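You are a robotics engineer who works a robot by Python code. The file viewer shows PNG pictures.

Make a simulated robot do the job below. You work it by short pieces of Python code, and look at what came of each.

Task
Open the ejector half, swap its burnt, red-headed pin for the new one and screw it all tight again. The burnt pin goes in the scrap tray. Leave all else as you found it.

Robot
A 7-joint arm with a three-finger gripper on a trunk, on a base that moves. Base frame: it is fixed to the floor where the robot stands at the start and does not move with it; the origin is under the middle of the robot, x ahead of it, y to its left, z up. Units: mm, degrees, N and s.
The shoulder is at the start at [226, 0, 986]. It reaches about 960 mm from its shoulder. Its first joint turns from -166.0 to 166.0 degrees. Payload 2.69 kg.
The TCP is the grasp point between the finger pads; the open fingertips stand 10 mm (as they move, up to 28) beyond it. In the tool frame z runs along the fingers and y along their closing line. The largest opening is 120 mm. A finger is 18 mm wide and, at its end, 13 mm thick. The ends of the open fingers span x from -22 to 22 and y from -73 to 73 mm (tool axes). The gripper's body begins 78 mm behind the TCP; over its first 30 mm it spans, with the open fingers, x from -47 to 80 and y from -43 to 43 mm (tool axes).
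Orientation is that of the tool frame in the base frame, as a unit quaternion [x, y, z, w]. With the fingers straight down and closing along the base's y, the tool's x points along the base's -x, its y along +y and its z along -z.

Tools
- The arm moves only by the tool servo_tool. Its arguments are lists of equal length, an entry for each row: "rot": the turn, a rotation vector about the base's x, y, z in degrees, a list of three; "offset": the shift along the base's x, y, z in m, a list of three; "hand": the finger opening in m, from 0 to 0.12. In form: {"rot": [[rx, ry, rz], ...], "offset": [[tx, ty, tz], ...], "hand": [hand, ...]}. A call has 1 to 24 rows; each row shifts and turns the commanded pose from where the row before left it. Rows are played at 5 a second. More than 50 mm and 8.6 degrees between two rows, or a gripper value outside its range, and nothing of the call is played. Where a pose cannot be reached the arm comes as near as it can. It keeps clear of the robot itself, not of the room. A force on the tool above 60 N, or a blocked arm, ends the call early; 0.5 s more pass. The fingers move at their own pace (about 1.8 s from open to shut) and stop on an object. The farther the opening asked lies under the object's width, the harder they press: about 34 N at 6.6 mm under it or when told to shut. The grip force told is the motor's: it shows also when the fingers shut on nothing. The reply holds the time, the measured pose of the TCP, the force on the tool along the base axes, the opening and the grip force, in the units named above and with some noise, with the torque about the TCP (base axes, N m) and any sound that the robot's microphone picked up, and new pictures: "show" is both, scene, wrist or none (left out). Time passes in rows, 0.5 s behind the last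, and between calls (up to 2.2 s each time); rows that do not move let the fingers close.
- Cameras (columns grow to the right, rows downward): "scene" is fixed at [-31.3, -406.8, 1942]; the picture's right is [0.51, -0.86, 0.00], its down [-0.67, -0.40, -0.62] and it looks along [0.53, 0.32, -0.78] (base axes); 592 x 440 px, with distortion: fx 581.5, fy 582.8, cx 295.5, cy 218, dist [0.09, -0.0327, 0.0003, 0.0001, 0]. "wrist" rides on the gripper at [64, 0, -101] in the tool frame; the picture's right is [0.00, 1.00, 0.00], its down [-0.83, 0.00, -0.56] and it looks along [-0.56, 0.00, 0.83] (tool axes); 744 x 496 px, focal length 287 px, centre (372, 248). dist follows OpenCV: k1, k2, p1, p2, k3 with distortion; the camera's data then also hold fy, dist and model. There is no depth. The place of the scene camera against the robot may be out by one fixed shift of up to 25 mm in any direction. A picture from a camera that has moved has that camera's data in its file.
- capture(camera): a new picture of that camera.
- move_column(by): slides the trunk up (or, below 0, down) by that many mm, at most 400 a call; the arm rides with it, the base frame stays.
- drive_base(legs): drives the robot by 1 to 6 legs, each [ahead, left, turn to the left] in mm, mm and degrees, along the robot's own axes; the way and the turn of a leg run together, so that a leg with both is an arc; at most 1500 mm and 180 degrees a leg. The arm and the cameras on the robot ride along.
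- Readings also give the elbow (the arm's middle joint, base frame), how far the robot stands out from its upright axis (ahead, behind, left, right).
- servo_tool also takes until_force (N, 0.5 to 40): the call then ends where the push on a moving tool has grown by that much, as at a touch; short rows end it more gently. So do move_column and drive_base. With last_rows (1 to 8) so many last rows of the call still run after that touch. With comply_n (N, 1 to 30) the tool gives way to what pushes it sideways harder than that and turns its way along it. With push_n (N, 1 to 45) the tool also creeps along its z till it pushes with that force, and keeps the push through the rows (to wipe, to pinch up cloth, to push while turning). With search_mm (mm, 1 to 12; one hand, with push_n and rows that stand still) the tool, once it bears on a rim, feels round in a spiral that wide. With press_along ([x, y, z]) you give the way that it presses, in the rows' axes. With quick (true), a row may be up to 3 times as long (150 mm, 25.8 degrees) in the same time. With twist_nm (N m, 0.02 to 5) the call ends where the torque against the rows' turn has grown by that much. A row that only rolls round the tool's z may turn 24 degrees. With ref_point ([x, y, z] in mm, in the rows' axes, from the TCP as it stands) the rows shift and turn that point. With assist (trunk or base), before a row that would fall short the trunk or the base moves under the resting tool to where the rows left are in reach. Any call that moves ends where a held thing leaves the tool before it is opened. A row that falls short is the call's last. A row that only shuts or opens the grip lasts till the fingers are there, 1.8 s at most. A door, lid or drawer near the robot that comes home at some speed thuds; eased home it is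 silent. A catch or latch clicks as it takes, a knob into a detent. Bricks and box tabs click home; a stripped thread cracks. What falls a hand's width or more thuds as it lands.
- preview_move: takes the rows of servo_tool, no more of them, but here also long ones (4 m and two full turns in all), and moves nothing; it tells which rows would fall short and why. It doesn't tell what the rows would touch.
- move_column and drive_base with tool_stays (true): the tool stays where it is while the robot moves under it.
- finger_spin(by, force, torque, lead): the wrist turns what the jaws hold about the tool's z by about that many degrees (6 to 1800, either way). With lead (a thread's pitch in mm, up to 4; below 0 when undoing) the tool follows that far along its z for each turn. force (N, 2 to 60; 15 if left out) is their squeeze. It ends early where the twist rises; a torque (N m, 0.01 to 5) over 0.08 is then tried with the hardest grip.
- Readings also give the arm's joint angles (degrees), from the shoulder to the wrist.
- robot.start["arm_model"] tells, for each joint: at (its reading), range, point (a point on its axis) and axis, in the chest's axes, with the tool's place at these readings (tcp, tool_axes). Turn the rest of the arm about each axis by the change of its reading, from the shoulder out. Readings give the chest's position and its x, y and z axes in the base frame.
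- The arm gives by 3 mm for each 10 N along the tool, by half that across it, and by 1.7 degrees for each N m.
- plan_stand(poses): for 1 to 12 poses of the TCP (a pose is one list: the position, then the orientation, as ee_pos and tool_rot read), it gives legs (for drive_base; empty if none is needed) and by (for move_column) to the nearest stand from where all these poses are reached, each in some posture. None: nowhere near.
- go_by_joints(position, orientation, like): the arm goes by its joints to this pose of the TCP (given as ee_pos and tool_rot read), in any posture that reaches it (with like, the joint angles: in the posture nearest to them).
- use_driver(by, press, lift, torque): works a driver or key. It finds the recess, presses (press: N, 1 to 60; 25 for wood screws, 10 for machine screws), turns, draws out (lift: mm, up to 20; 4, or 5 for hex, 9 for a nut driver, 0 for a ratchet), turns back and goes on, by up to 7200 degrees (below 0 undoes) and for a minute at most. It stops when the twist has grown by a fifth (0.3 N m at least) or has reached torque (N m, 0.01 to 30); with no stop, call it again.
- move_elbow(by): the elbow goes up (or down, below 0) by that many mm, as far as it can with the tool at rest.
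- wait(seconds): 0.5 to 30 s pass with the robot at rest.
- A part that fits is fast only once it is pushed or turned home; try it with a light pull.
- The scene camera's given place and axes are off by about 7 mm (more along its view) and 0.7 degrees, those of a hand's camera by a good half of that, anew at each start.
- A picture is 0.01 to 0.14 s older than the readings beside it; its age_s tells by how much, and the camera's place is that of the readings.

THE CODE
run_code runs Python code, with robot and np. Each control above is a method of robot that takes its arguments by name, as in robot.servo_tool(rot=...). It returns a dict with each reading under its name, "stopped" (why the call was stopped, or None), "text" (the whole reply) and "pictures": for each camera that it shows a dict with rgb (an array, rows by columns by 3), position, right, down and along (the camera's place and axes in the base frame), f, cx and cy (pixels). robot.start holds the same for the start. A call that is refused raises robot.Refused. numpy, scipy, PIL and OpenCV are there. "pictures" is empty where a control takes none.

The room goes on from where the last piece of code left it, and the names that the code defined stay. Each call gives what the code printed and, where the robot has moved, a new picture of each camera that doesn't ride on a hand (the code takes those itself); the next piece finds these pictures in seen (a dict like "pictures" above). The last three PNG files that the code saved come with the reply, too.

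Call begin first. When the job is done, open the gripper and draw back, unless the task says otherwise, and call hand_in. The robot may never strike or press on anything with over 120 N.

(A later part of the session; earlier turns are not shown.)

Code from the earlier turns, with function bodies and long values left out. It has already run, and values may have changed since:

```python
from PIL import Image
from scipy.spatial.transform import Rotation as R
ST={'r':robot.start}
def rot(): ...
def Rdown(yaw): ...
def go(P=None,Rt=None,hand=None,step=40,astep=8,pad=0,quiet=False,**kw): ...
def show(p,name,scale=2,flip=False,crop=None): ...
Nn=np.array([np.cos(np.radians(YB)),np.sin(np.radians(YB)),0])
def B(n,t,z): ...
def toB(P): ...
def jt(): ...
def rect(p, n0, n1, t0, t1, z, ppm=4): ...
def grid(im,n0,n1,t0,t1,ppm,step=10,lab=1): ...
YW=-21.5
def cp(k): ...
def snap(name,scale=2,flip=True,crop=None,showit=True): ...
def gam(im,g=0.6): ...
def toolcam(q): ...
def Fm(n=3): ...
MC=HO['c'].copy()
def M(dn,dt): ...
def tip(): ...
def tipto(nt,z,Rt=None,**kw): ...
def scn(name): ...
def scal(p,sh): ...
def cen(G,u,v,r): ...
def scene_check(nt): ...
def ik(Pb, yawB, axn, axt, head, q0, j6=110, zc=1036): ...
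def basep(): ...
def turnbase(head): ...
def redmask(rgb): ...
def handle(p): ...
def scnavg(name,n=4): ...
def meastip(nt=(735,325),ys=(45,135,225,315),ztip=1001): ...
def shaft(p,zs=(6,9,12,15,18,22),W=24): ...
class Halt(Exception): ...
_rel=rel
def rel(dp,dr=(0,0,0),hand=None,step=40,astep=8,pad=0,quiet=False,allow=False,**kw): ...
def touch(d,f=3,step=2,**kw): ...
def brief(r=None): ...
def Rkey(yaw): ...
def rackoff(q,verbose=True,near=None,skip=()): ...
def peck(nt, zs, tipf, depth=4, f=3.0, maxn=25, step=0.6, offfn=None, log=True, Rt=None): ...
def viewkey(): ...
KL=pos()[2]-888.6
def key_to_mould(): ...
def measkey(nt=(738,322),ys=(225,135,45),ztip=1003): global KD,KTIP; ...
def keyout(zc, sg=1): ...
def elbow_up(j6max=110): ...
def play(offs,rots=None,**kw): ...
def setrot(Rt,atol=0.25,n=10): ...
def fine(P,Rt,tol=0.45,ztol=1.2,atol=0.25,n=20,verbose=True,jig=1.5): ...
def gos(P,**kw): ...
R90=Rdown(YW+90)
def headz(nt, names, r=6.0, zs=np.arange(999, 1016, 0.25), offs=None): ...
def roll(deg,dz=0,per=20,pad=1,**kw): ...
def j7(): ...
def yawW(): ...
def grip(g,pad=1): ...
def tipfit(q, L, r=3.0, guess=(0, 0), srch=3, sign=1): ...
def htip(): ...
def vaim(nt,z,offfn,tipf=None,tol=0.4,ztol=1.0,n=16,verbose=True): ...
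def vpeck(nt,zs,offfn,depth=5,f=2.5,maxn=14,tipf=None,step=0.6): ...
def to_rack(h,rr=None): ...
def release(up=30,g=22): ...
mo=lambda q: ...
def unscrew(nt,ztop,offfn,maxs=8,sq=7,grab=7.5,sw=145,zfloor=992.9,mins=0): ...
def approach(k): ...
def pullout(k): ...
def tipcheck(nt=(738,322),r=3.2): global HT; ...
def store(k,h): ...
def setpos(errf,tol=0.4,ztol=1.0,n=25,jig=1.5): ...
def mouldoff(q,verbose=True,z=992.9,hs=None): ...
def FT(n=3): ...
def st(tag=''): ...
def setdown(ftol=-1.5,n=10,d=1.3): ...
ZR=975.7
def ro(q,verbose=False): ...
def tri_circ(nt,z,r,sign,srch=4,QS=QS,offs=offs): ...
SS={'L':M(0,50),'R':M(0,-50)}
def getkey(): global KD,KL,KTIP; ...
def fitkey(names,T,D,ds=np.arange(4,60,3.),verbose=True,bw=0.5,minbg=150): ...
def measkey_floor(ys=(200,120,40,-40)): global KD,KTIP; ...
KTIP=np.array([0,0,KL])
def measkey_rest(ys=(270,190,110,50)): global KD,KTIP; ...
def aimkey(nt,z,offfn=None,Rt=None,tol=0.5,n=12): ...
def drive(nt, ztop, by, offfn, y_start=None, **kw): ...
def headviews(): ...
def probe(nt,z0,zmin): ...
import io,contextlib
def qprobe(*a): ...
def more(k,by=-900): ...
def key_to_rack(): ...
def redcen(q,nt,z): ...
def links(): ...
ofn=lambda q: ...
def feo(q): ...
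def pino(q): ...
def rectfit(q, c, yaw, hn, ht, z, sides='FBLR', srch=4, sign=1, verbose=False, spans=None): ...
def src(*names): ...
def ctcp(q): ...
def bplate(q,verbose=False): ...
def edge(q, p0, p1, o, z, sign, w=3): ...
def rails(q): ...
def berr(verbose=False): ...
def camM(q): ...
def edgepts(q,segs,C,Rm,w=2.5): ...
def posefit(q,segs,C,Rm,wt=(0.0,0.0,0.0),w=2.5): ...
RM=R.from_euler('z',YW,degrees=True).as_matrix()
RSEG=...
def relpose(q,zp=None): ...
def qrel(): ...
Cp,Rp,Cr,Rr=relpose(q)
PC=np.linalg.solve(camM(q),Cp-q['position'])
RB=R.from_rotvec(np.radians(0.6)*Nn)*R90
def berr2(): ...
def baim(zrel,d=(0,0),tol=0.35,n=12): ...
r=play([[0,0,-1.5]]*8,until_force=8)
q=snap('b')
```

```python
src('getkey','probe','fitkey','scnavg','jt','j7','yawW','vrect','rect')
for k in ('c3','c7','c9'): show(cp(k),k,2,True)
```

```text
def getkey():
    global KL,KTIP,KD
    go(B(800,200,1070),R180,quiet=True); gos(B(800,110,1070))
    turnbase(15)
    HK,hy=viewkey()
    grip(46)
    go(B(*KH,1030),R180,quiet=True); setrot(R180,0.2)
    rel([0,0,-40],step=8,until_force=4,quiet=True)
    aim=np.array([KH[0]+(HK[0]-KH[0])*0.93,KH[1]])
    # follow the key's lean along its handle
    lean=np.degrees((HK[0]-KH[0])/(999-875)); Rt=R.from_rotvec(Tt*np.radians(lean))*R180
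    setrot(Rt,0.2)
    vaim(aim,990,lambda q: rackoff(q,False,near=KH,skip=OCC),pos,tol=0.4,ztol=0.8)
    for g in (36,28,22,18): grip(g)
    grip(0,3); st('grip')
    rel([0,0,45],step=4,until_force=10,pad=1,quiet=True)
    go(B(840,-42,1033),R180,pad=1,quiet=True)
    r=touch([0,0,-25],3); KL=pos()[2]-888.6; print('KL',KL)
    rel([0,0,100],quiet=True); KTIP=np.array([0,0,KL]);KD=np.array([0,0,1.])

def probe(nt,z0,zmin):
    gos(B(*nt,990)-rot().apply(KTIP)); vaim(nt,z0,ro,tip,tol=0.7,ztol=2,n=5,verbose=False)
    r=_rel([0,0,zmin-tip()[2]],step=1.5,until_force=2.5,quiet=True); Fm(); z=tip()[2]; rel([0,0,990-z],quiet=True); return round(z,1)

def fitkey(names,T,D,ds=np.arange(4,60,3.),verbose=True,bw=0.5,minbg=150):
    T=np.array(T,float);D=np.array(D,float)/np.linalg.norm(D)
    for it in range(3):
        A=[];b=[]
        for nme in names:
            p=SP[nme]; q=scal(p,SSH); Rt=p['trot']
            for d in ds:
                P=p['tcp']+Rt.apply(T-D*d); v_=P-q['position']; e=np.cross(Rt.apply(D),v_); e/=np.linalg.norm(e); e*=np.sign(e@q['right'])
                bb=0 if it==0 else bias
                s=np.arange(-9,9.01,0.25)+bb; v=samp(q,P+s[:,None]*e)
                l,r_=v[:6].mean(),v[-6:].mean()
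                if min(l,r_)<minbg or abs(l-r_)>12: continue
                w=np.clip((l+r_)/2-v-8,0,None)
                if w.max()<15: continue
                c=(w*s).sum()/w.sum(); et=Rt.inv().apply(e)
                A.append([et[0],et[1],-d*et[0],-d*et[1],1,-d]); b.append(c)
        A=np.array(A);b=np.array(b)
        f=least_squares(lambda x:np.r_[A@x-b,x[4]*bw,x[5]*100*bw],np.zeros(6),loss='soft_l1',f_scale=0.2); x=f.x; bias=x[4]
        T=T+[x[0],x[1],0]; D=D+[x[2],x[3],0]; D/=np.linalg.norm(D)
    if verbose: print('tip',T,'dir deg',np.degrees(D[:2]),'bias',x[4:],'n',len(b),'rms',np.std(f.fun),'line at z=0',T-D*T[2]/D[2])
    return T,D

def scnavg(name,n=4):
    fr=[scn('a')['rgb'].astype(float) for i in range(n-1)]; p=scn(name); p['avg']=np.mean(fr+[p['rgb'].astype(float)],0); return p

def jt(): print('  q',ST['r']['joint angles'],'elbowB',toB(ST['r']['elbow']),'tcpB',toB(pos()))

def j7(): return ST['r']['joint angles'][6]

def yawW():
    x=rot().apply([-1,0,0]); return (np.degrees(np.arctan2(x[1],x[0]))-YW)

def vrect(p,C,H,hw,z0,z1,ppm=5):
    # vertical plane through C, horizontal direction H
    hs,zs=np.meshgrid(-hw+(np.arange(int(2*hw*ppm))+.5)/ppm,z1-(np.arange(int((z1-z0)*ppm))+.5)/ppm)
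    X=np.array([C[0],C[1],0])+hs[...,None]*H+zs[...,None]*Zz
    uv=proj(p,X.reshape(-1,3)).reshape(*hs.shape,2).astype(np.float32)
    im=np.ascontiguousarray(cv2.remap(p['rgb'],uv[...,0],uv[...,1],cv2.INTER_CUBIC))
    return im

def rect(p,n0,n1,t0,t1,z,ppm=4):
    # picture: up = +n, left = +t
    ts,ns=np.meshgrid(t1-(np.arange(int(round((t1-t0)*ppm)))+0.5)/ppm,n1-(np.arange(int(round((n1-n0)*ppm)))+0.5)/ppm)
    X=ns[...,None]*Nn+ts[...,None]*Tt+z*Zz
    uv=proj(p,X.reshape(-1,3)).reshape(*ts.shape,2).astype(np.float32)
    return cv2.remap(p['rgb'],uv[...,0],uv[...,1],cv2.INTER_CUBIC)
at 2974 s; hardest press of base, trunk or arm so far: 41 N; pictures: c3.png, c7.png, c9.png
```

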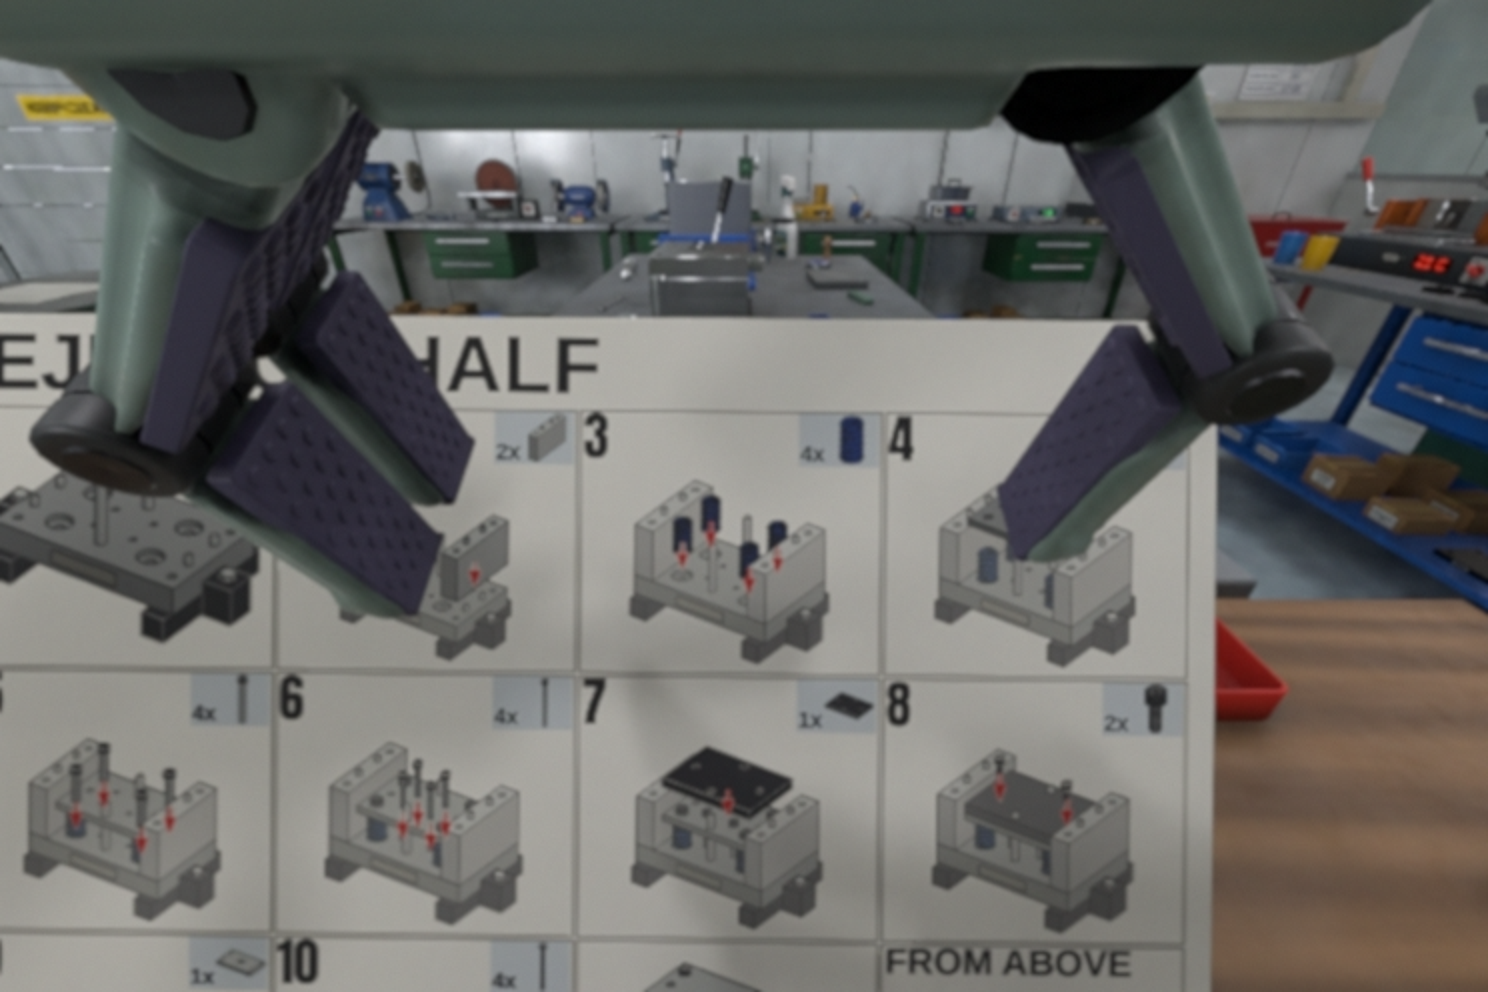

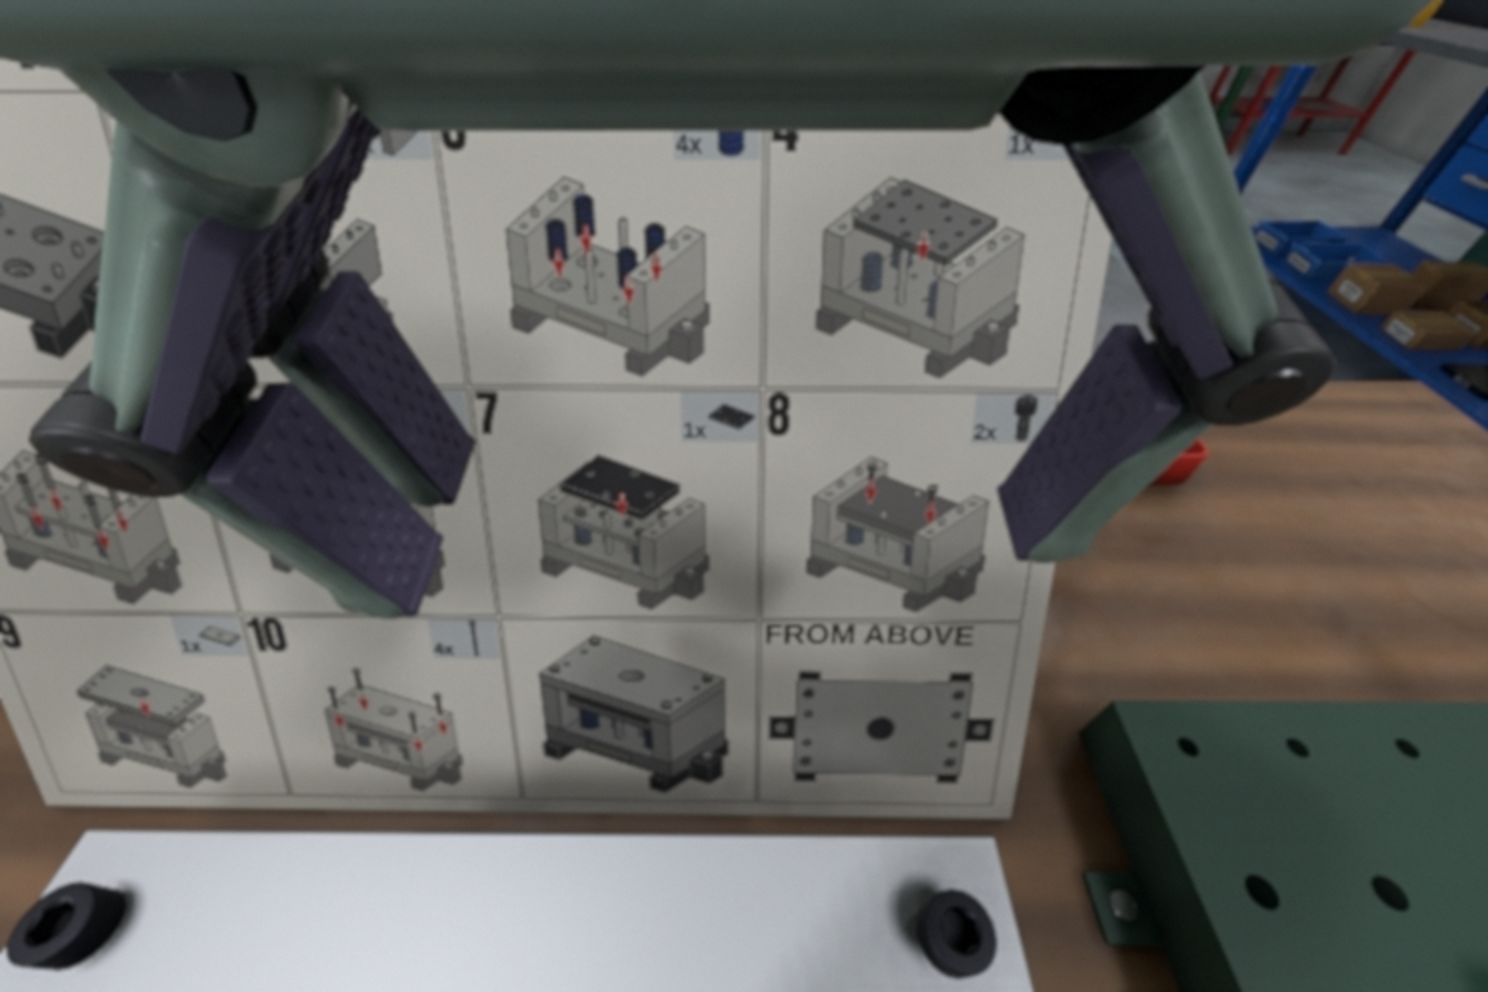

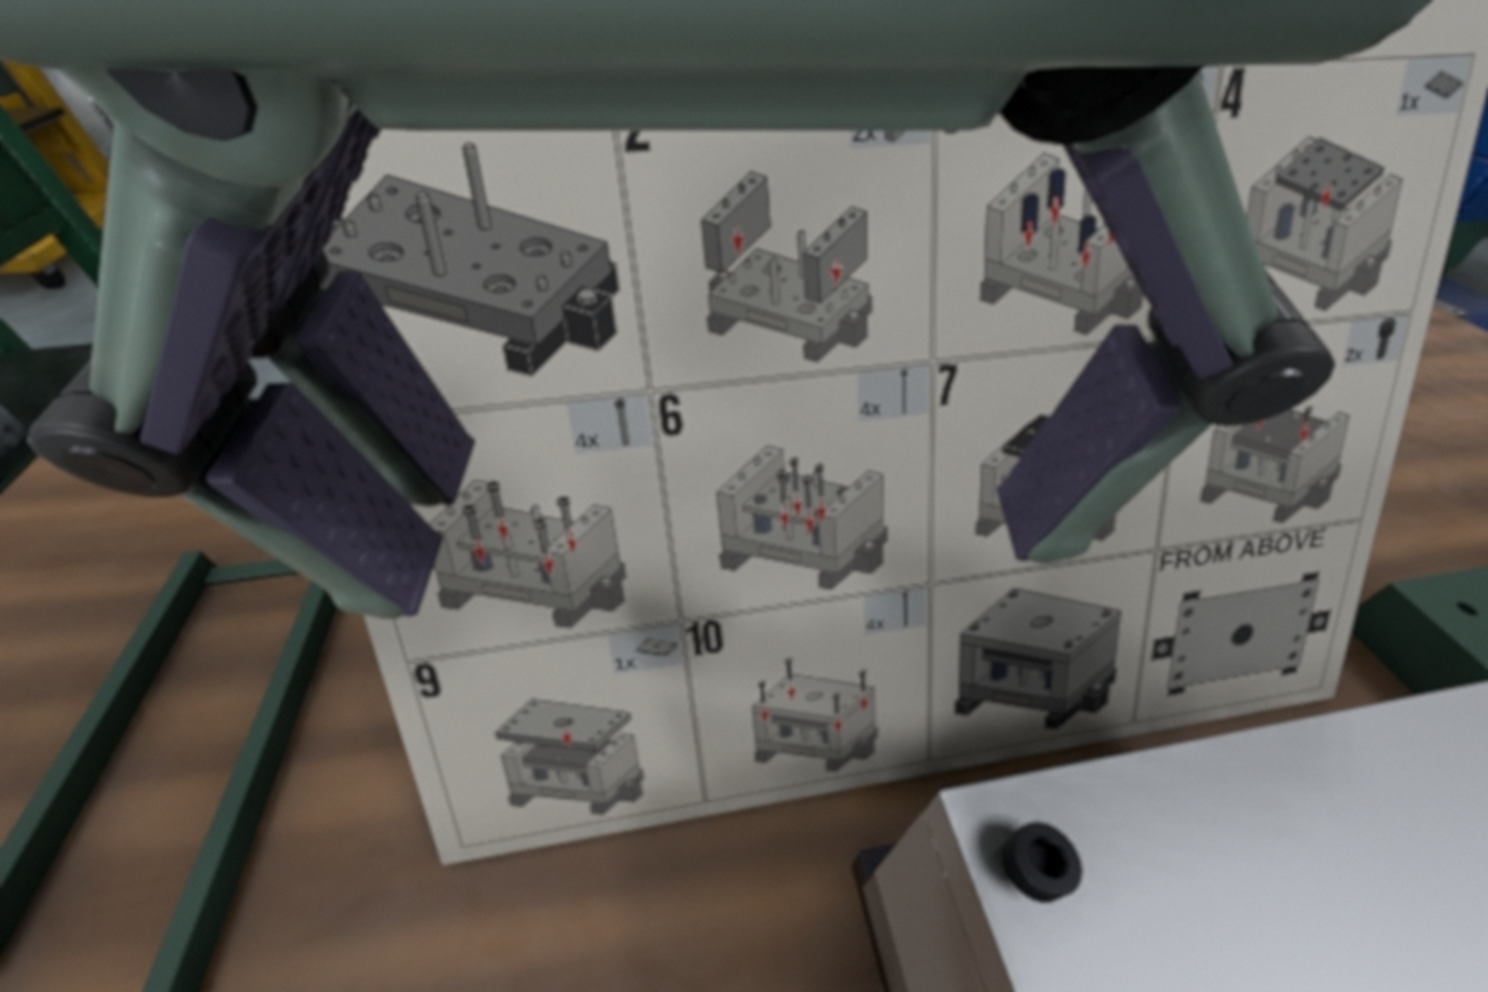

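```python
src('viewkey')
grip(46)
getkey()
q=snap('a'); jt()
```

```text
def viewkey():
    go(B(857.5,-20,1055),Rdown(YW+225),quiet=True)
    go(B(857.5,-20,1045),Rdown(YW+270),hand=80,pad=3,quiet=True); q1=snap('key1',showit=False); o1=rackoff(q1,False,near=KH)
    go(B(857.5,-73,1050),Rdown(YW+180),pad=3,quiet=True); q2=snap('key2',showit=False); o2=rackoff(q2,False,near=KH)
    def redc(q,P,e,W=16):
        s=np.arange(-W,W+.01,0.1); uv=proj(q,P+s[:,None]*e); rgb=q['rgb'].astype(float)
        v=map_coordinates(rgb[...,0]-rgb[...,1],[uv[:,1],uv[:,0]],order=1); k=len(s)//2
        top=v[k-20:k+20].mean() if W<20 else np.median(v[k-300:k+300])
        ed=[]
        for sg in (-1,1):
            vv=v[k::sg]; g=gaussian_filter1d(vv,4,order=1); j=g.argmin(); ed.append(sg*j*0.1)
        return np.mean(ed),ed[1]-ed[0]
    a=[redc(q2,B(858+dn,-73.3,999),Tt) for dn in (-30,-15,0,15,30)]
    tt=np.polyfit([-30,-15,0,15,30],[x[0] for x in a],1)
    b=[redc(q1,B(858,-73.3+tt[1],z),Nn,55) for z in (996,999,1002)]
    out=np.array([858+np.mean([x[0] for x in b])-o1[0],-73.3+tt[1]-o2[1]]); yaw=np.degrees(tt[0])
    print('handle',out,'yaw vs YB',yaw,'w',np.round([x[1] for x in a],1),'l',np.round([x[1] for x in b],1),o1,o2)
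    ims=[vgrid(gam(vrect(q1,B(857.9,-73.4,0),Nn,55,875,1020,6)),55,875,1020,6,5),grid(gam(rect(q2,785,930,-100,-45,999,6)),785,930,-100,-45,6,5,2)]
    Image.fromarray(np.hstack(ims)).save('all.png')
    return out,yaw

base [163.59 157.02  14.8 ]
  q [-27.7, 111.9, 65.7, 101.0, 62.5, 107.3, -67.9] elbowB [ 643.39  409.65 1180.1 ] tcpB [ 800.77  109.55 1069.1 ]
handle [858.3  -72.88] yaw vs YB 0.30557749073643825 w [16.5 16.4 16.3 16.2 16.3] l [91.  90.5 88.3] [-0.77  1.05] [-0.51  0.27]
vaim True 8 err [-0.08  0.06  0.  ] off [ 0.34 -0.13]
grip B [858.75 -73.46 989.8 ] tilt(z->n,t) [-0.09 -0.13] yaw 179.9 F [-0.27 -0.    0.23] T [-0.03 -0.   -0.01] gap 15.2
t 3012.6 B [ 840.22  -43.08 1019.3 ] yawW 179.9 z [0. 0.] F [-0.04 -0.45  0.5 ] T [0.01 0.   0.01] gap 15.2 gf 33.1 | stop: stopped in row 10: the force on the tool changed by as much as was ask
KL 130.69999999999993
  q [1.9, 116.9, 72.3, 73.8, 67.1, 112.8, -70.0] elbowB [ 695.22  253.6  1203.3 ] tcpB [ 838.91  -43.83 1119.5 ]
at 3014 s; hardest press of base, trunk or arm so far: 41 N; pictures: scene, all.png, a.png
```

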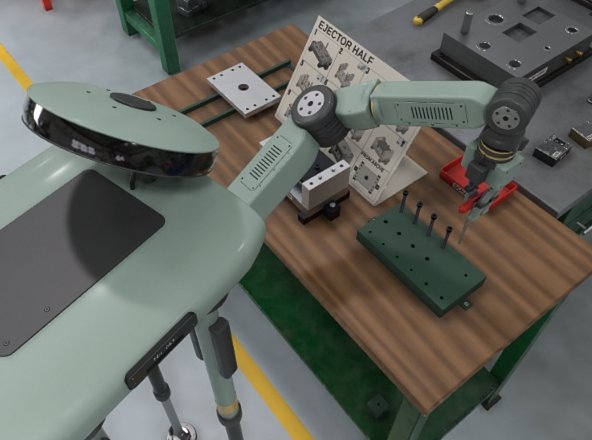

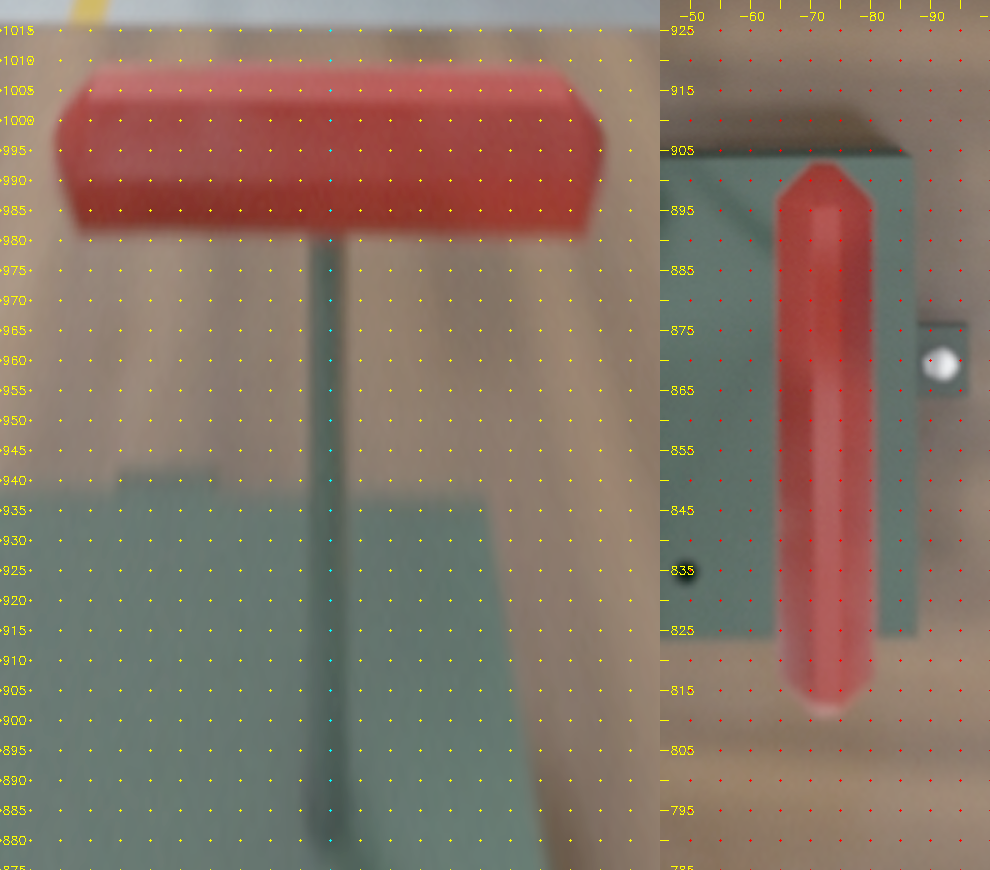

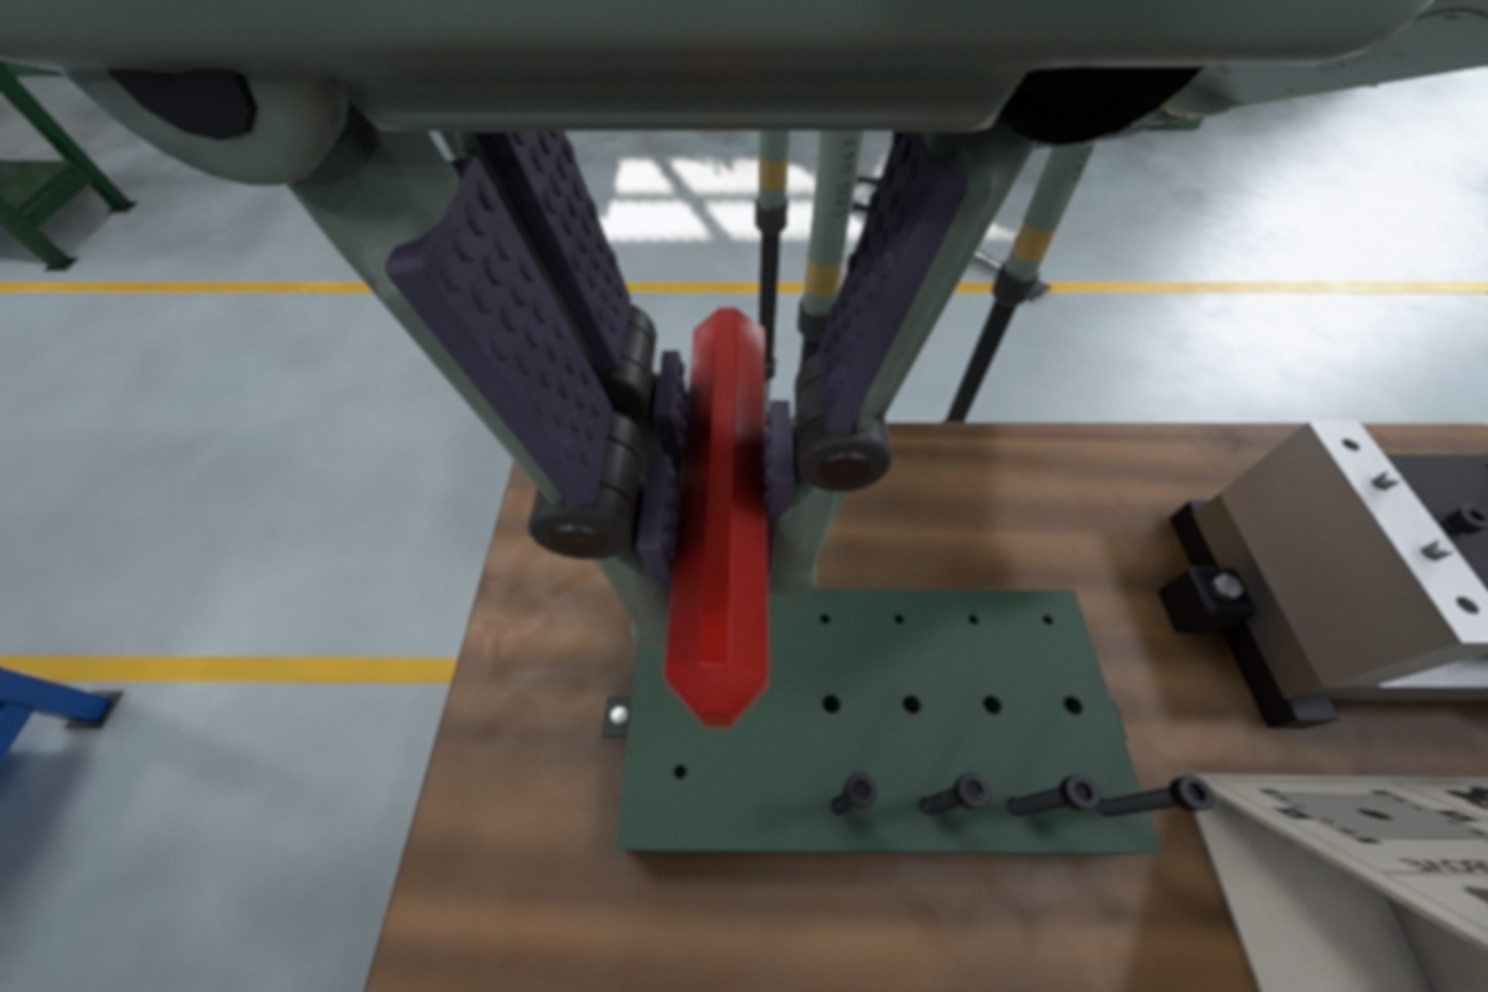

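```python
key_to_mould()
turnbase(52)
measkey_rest()
```

```text
base [160.34 157.86  45.6 ]
  q [23.0, 119.5, 77.6, 78.0, 62.6, 106.8, -63.8] elbowB [ 616.24  403.96 1217.4 ] tcpB [ 801.59  119.27 1100.8 ]
base [162.12 154.26  51.9 ]
  q [-0.8, 119.6, 63.1, 89.6, 57.5, 113.6, -51.5] elbowB [ 508.95  559.82 1224.8 ] tcpB [ 735.4   325.81 1150.2 ]
  q [-19.5, 106.9, 77.8, 65.8, 78.7, 107.6, 131.4] elbowB [ 443.19  646.5  1146.1 ] tcpB [ 780.27  693.92 1027.2 ]
tip [  0.15  -0.64 130.7 ] dir deg [ 0.03 -0.17] bias [-2.51 -0.01] n 50 rms 0.2957899002479592 line at z=0 [ 0.08 -0.25  0.  ]
at 3039 s; hardest press of base, trunk or arm so far: 41 N; pictures: scene, all.png
```

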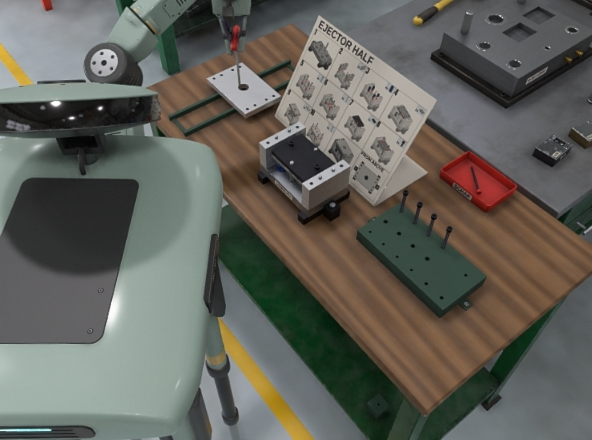

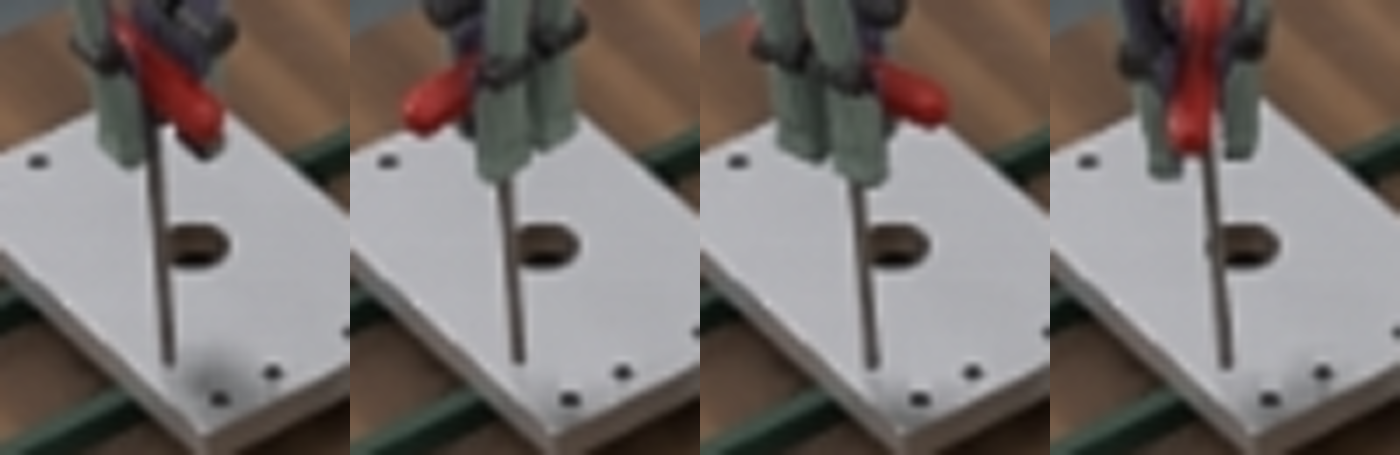

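```python
q=cp('b'); o=ro(q,True)
ims=[]
for k in 'LR':
    n,t=np.array(SS[k])+o
    ims.append(grid(gam(rect(q,n-15,n+15,t-15,t+15,978.2,16)),n-15,n+15,t-15,t+15,16,5,2)); print(k,n,t)
Image.fromarray(np.hstack(ims)).save('all.png')
go(B(750,540,1135),Rdown(YW+110),quiet=True)
turnbase(58)
go(B(*SS['L'],1125),Rdown(YW+180),quiet=True,pad=1); elbow_up()
print(qprobe(np.array(SS['L'])+(4.4,0),984,970))
q=snap('a')
```

```text
mould offsets []
L 748.9997240325814 420.3400999104816
R 749.8723775824188 320.3439076040645
base [162.34 155.32  58.2 ]
  q [-10.1, 122.8, 76.2, 76.6, 59.7, 108.9, 51.8] elbowB [ 423.07  612.48 1236.7 ] tcpB [ 750.25  540.51 1134.  ]
  q [-1.8, 120.4, 70.7, 85.6, 58.9, 108.8, -36.8] elbowB [ 461.98  592.51 1228.1 ] tcpB [ 748.72  420.17 1126.  ]
978.9
at 3049 s; hardest press of base, trunk or arm so far: 41 N; pictures: scene, all.png, a.png
```

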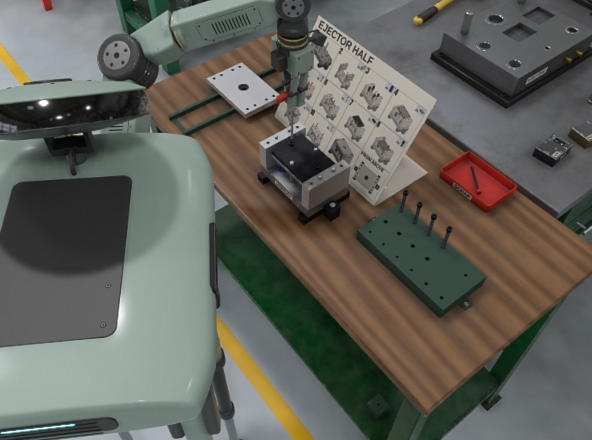

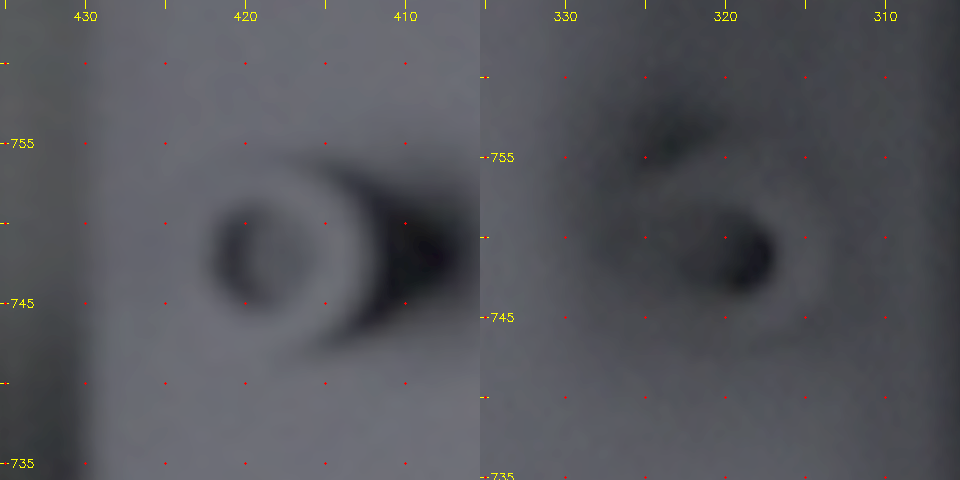

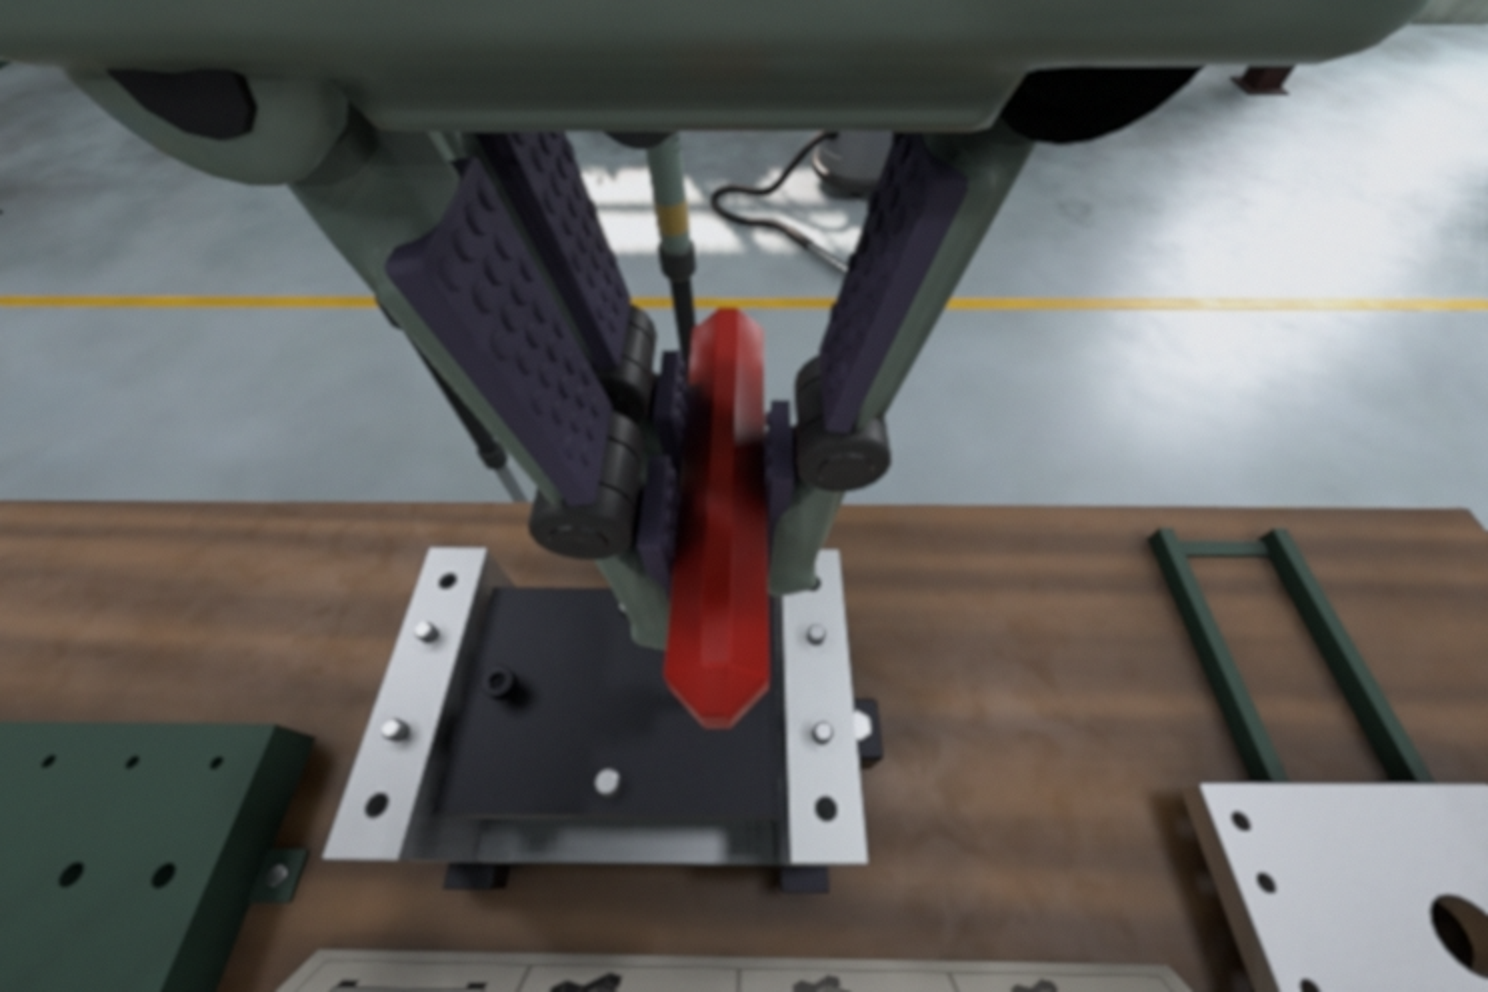

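```python
r=drive(SS['L'],978.6,2600,ro)
print(r['text'])
```

```text
vaim True 3 err [-0.39 -0.01  0.4 ] off [ 1.26 -1.04]
  q [-2.2, 120.0, 71.7, 87.4, 59.4, 107.2, -97.0] elbowB [ 463.51  597.54 1226.2 ] tcpB [ 750.94  418.69 1113.4 ]
t 3116.3 B [ 749.    420.28 1108.5 ] yawW 1.6 z [-0.2  0.4] F [-0.69 -0.17 -0.9 ] T [ 0.04 -0.01 -0.02] gap 15.2 gf 33.9 | stop: 
   | turned: 954.0
tip [748.4  420.61 977.8 ]
  q [1.9, 110.2, 63.0, 88.1, 68.5, 116.3, 136.1] elbowB [ 493.23  603.51 1174.4 ] tcpB [ 749.    420.28 1108.5 ]
t: 3116.3
ee_pos: [851.9, 109.1, 1108.5]
tool_rot: [0.173, 0.985, 0.004, -0.001]
force: [-0.7, 0.1, -0.9]
ft_torque: [0.03, -0.02, -0.02]
finger_gap: 15.2
gripper_force: 33.9
joint angles: [1.9, 110.2, 63.0, 88.1, 68.5, 116.3, 136.1]
elbow: [683.4, 374.8, 1174.4]
trunk travel left (down, up): [-612.0, 1.0]
robot x, y, heading: [208.7, 83.2, 36.1]
stands out: [626.0, 306.0, 306.0, 409.0]
chest position: [308.1, 158.0, 1035.1]
chest axes: [[0.8078, 0.5895, 0.0001], [-0.5895, 0.8078, 0.0001], [0.0, -0.0001, 1.0]]
hardest press of base, trunk or arm so far: 41 N
turned: 954.0
at 3116 s; hardest press of base, trunk or arm so far: 41 N; pictures: scene
```

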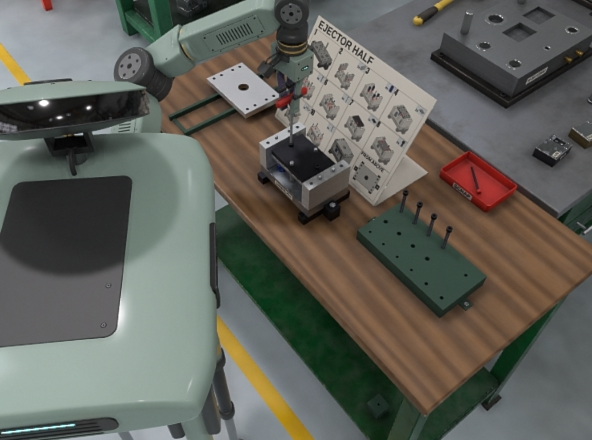

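```python
keyout(986); 
roll(180); setrot(Rdown(YW+yawW()),0.3); elbow_up()
print(qprobe(np.array(SS['L'])+(4.4,0),983,968))
```

```text
q [-2.2, 119.5, 70.8, 86.9, 59.7, 108.0, -38.7] elbowB [ 459.42  598.59 1224.1 ] tcpB [ 748.42  421.99 1116.8 ]
976.0
at 3128 s; hardest press of base, trunk or arm so far: 41 N; pictures: scene
```

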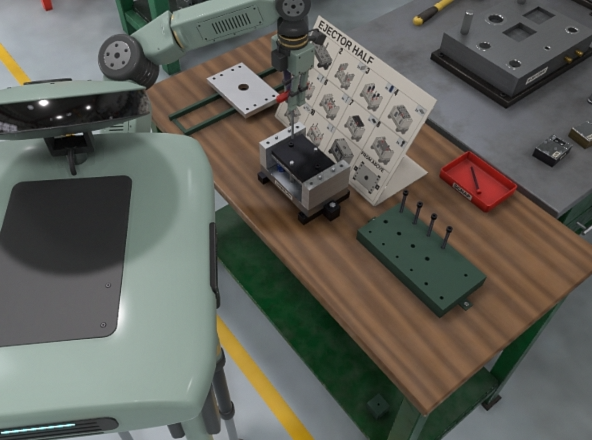

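```python
r=drive(SS['L'],975.8,2000,ro)
keyout(985,-1)
roll(60*round((j7()+38)/60)); setrot(Rdown(YW+yawW()),0.3); elbow_up()
print(qprobe(np.array(SS['L'])+(4.4,0),981,968))
```

```text
vaim True 5 err [-0.2   0.33 -0.2 ] off [0.65 0.32]
  q [-2.0, 119.5, 71.3, 87.5, 59.8, 107.6, -99.1] elbowB [ 461.16  600.69 1220.5 ] tcpB [ 750.52  419.71 1111.2 ]
t 3194.6 B [ 749.99  422.09 1100.  ] yawW 140.7 z [-0.4 -0.5] F [ 0.09 -0.5   1.  ] T [-0.08  0.01 -0.01] gap 15.2 gf 34.3 | stop: the twist has grown
   | turned: 220.0
   | stopped: the twist has grown
tip [749.54 421.32 969.3 ]
  q [1.7, 108.9, 62.9, 88.6, 68.8, 116.0, -3.2] elbowB [ 488.55  610.03 1165.  ] tcpB [ 749.99  422.09 1100.  ]
  q [-2.9, 121.1, 72.0, 87.5, 58.5, 106.6, -57.5] elbowB [ 456.29  596.46 1228.1 ] tcpB [ 750.47  419.04 1115.9 ]
974.6
at 3206 s; hardest press of base, trunk or arm so far: 41 N; pictures: scene
```

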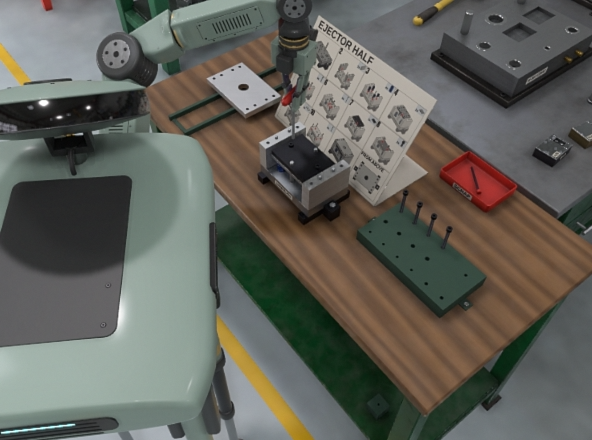

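```python
print('head',qprobe(np.array(SS['L'])+(-4.4,0),980,968))
print('plate',qprobe(np.array(SS['L'])+(-16,0),970,958))
go(B(750,340,1130),Rdown(YW+90),quiet=True,pad=3)
q=snap('a'); o=ro(q,True)
go(B(700,420,1125),Rdown(YW+180),quiet=True,pad=3)
q=snap('b',3); o=ro(q,True)
```

```text
head 973.9
plate 965.9
mould offsets [[0.52, 0.37], [0.63, 0.39]]
mould offsets [[-0.58, 1.01], [-0.74, 0.52]]
at 3226 s; hardest press of base, trunk or arm so far: 41 N; pictures: scene, a.png
```

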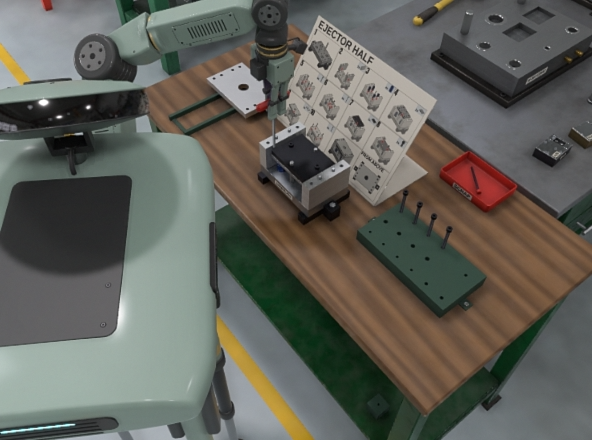

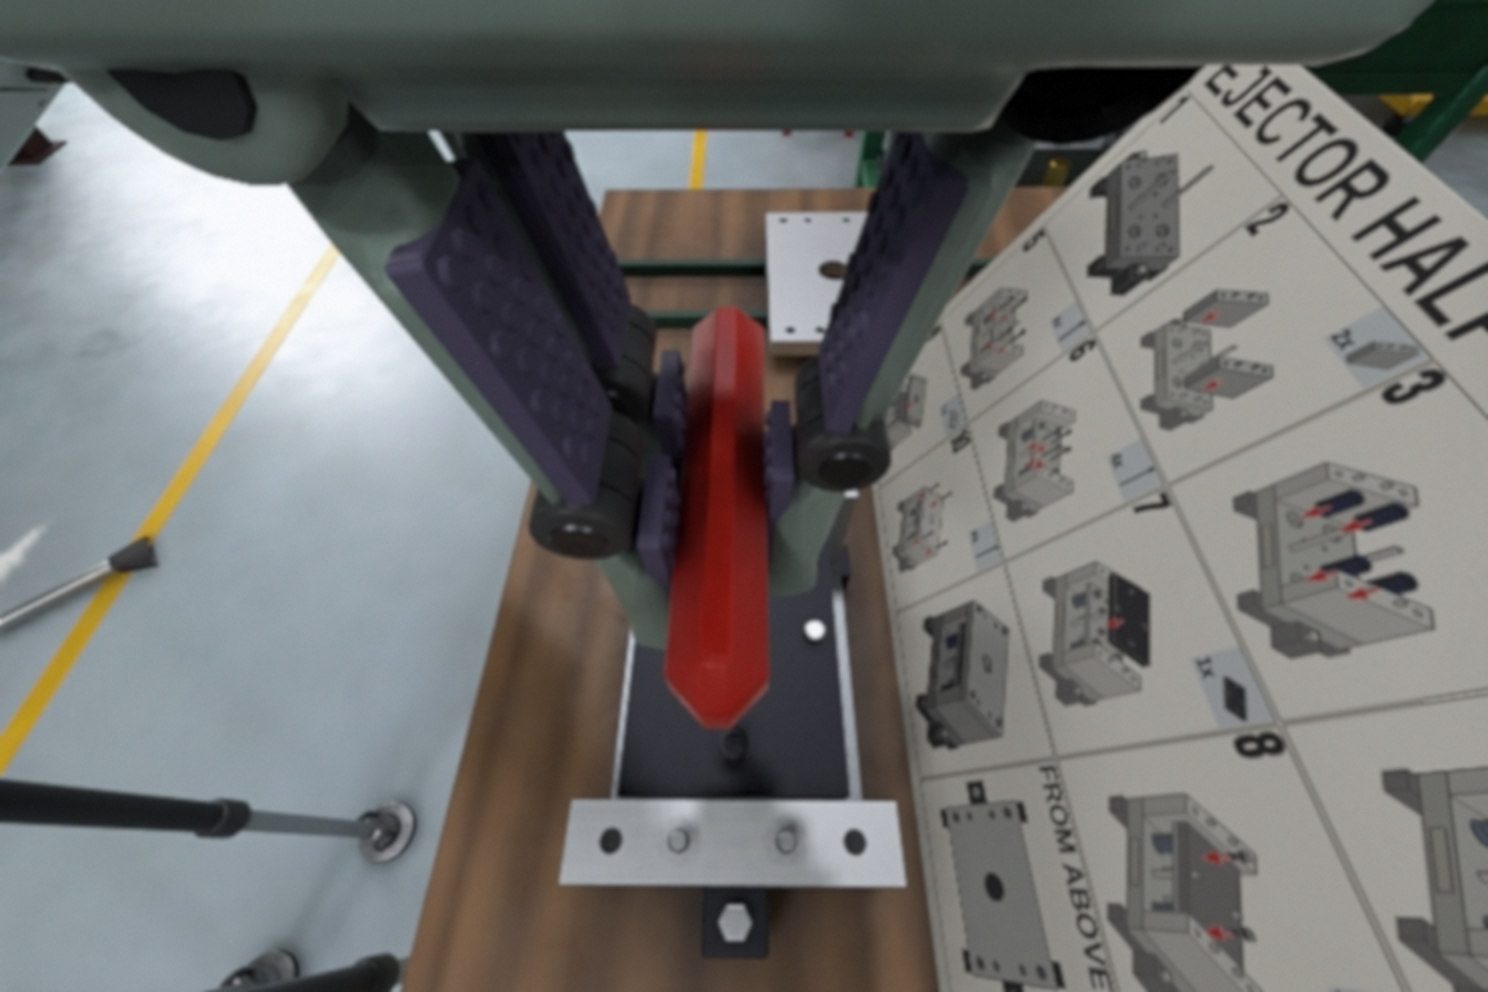

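```python
def probe2(nt,z0,zmin,n=3,offfn=ro,zc=990):
    gos(B(*nt,max(zc,tip()[2]))-rot().apply(KTIP)); vaim(nt,z0,(lambda q: offfn(q,verbose=False)),tip,tol=0.7,ztol=2,n=5,verbose=False); L=[]
    for i in range(n):
        r=_rel([0,0,zmin-tip()[2]],step=1.5,until_force=2.5,quiet=True); Fm(); q=snap('tmp',showit=False)
        L.append([tip()[2],ctcp(q)[2]-KL,ST['r']['force'][2]]); rel([0,0,3],quiet=True)
    rel([0,0,zc-tip()[2]],quiet=True); L=np.array(L); return round(L[:,:2].mean(),2),np.round(L,1).tolist()
with contextlib.redirect_stdout(io.StringIO()):
    a=probe2(np.array(SS['L'])+(-4.4,0),979,968); b=probe2(np.array(SS['L'])+(-16,0),970,958); c=probe2(M(0,84.5),981,968)
print(a);print(b);print(c)
```

```text
(np.float64(974.17), [[973.9, 974.1, 0.3], [974.7, 974.2, -0.3], [974.0, 974.2, 0.8]])
(np.float64(965.86), [[964.9, 967.0, 0.2], [965.1, 966.8, -0.1], [965.8, 965.6, -0.9]])
(np.float64(977.57), [[977.8, 977.9, 0.0], [976.9, 977.8, -0.2], [977.3, 977.8, 0.1]])
at 3265 s; hardest press of base, trunk or arm so far: 41 N; pictures: scene
```

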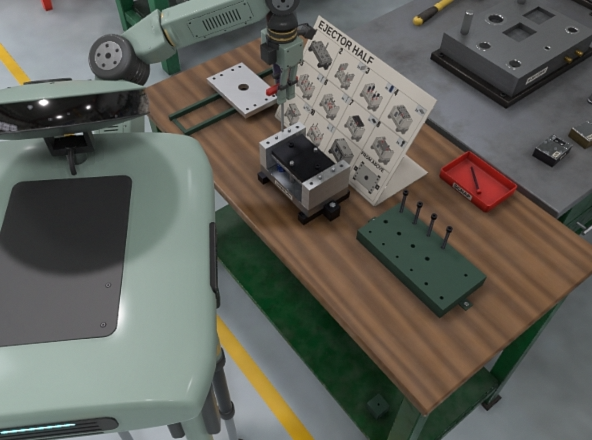

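```python
gos(B(*SS['L'],1122)); elbow_up()
r=drive(SS['L'],973.5,120,ro,torque=1.0)
print(r['text'].split('\n')[-3:]); st()
```

```text
q [-2.3, 121.1, 71.5, 86.3, 58.8, 107.9, -36.7] elbowB [ 461.86  594.94 1230.8 ] tcpB [ 749.05  422.03 1123.9 ]
vaim True 5 err [-0.01  0.54 -0.1 ] off [0.26 1.01]
  q [-2.5, 120.0, 72.2, 87.9, 59.4, 106.7, -97.0] elbowB [ 461.18  599.3  1226.9 ] tcpB [ 750.1   419.97 1108.8 ]
t 3282.7 B [ 749.41  420.34 1099.1 ] yawW 162.9 z [-0.1 -0.3] F [ 0.15 -0.37 -0.1 ] T [0.04 0.01 0.02] gap 15.2 gf 33.7 | stop: the grip bears no more twist
   | turned: 41.0
   | stopped: the grip bears no more twist
tip [749.5  420.11 968.4 ]
  q [0.6, 110.8, 64.7, 89.2, 67.2, 113.7, -24.8] elbowB [ 483.52  609.4  1177.  ] tcpB [ 749.41  420.34 1099.1 ]
['hardest press of base, trunk or arm so far: 41 N', 'turned: 41.0', 'stopped: the grip bears no more twist']
 B [ 749.35  420.21 1099.1 ] tilt(z->n,t) [-0.1  -0.35] yaw 162.9 F [ 0.16  0.46 -0.2 ] T [ 0.02 -0.02  0.02] gap 15.2
at 3284 s; hardest press of base, trunk or arm so far: 41 N; pictures: scene
```

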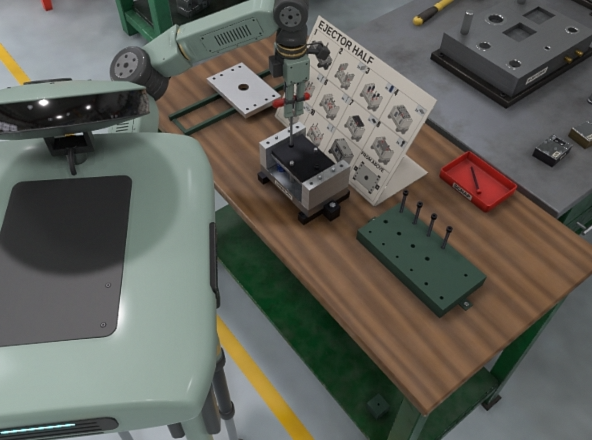

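```python
def curve(step=-3,n=12,tmax=0.9,gmax=17.0,back=True,verbose=True):
    y0=yawW(); out=[]
    for i in range(n):
        r=play([[0,0,0]]*3,[[0,0,step],[0,0,0],[0,0,0]])
        a=(yawW()-y0+180)%360-180; Tz=r['ft_torque'][2]; out.append((round(a,1),Tz,r['finger_gap']))
        if r['stopped'] or abs(Tz)>tmax or r['finger_gap']>gmax: break
    if verbose: print(out,toB(r['force']),r['stopped'])
    if back:
        o2=[]
        for i in range(n+3):
            r=play([[0,0,0]]*3,[[0,0,-step*0.7],[0,0,0],[0,0,0]]); a=(yawW()-y0+180)%360-180; Tz=r['ft_torque'][2]; o2.append((round(a,1),Tz,r['finger_gap']))
            if Tz*np.sign(-step)<0.05: break
        if verbose: print(o2)
    return out
curve(); st();
```

```text
[(np.float64(-2.1), 0.51, 15.2), (np.float64(-5.8), 0.45, 15.2), (np.float64(-8.4), 0.55, 15.2), (np.float64(-11.7), 0.57, 15.2), (np.float64(-14.6), 0.65, 15.2), (np.float64(-17.6), 0.57, 15.2), (np.float64(-20.5), 0.64, 15.2), (np.float64(-23.5), 0.68, 15.2), (np.float64(-26.6), 0.67, 15.2), (np.float64(-29.5), 0.65, 15.7), (np.float64(-32.1), 0.69, 15.7), (np.float64(-35.4), 0.75, 15.7)] [-1.33 -0.97 -1.  ] None
[(np.float64(-34.4), 0.12, 15.3), (np.float64(-31.7), 0.0, 15.3)]
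 B [ 749.63  420.32 1100.3 ] tilt(z->n,t) [-0.16 -0.2 ] yaw 131.1 F [-0.14 -0.37  0.09] T [-0.01  0.   -0.01] gap 15.3
at 3295 s; hardest press of base, trunk or arm so far: 41 N; pictures: scene
```

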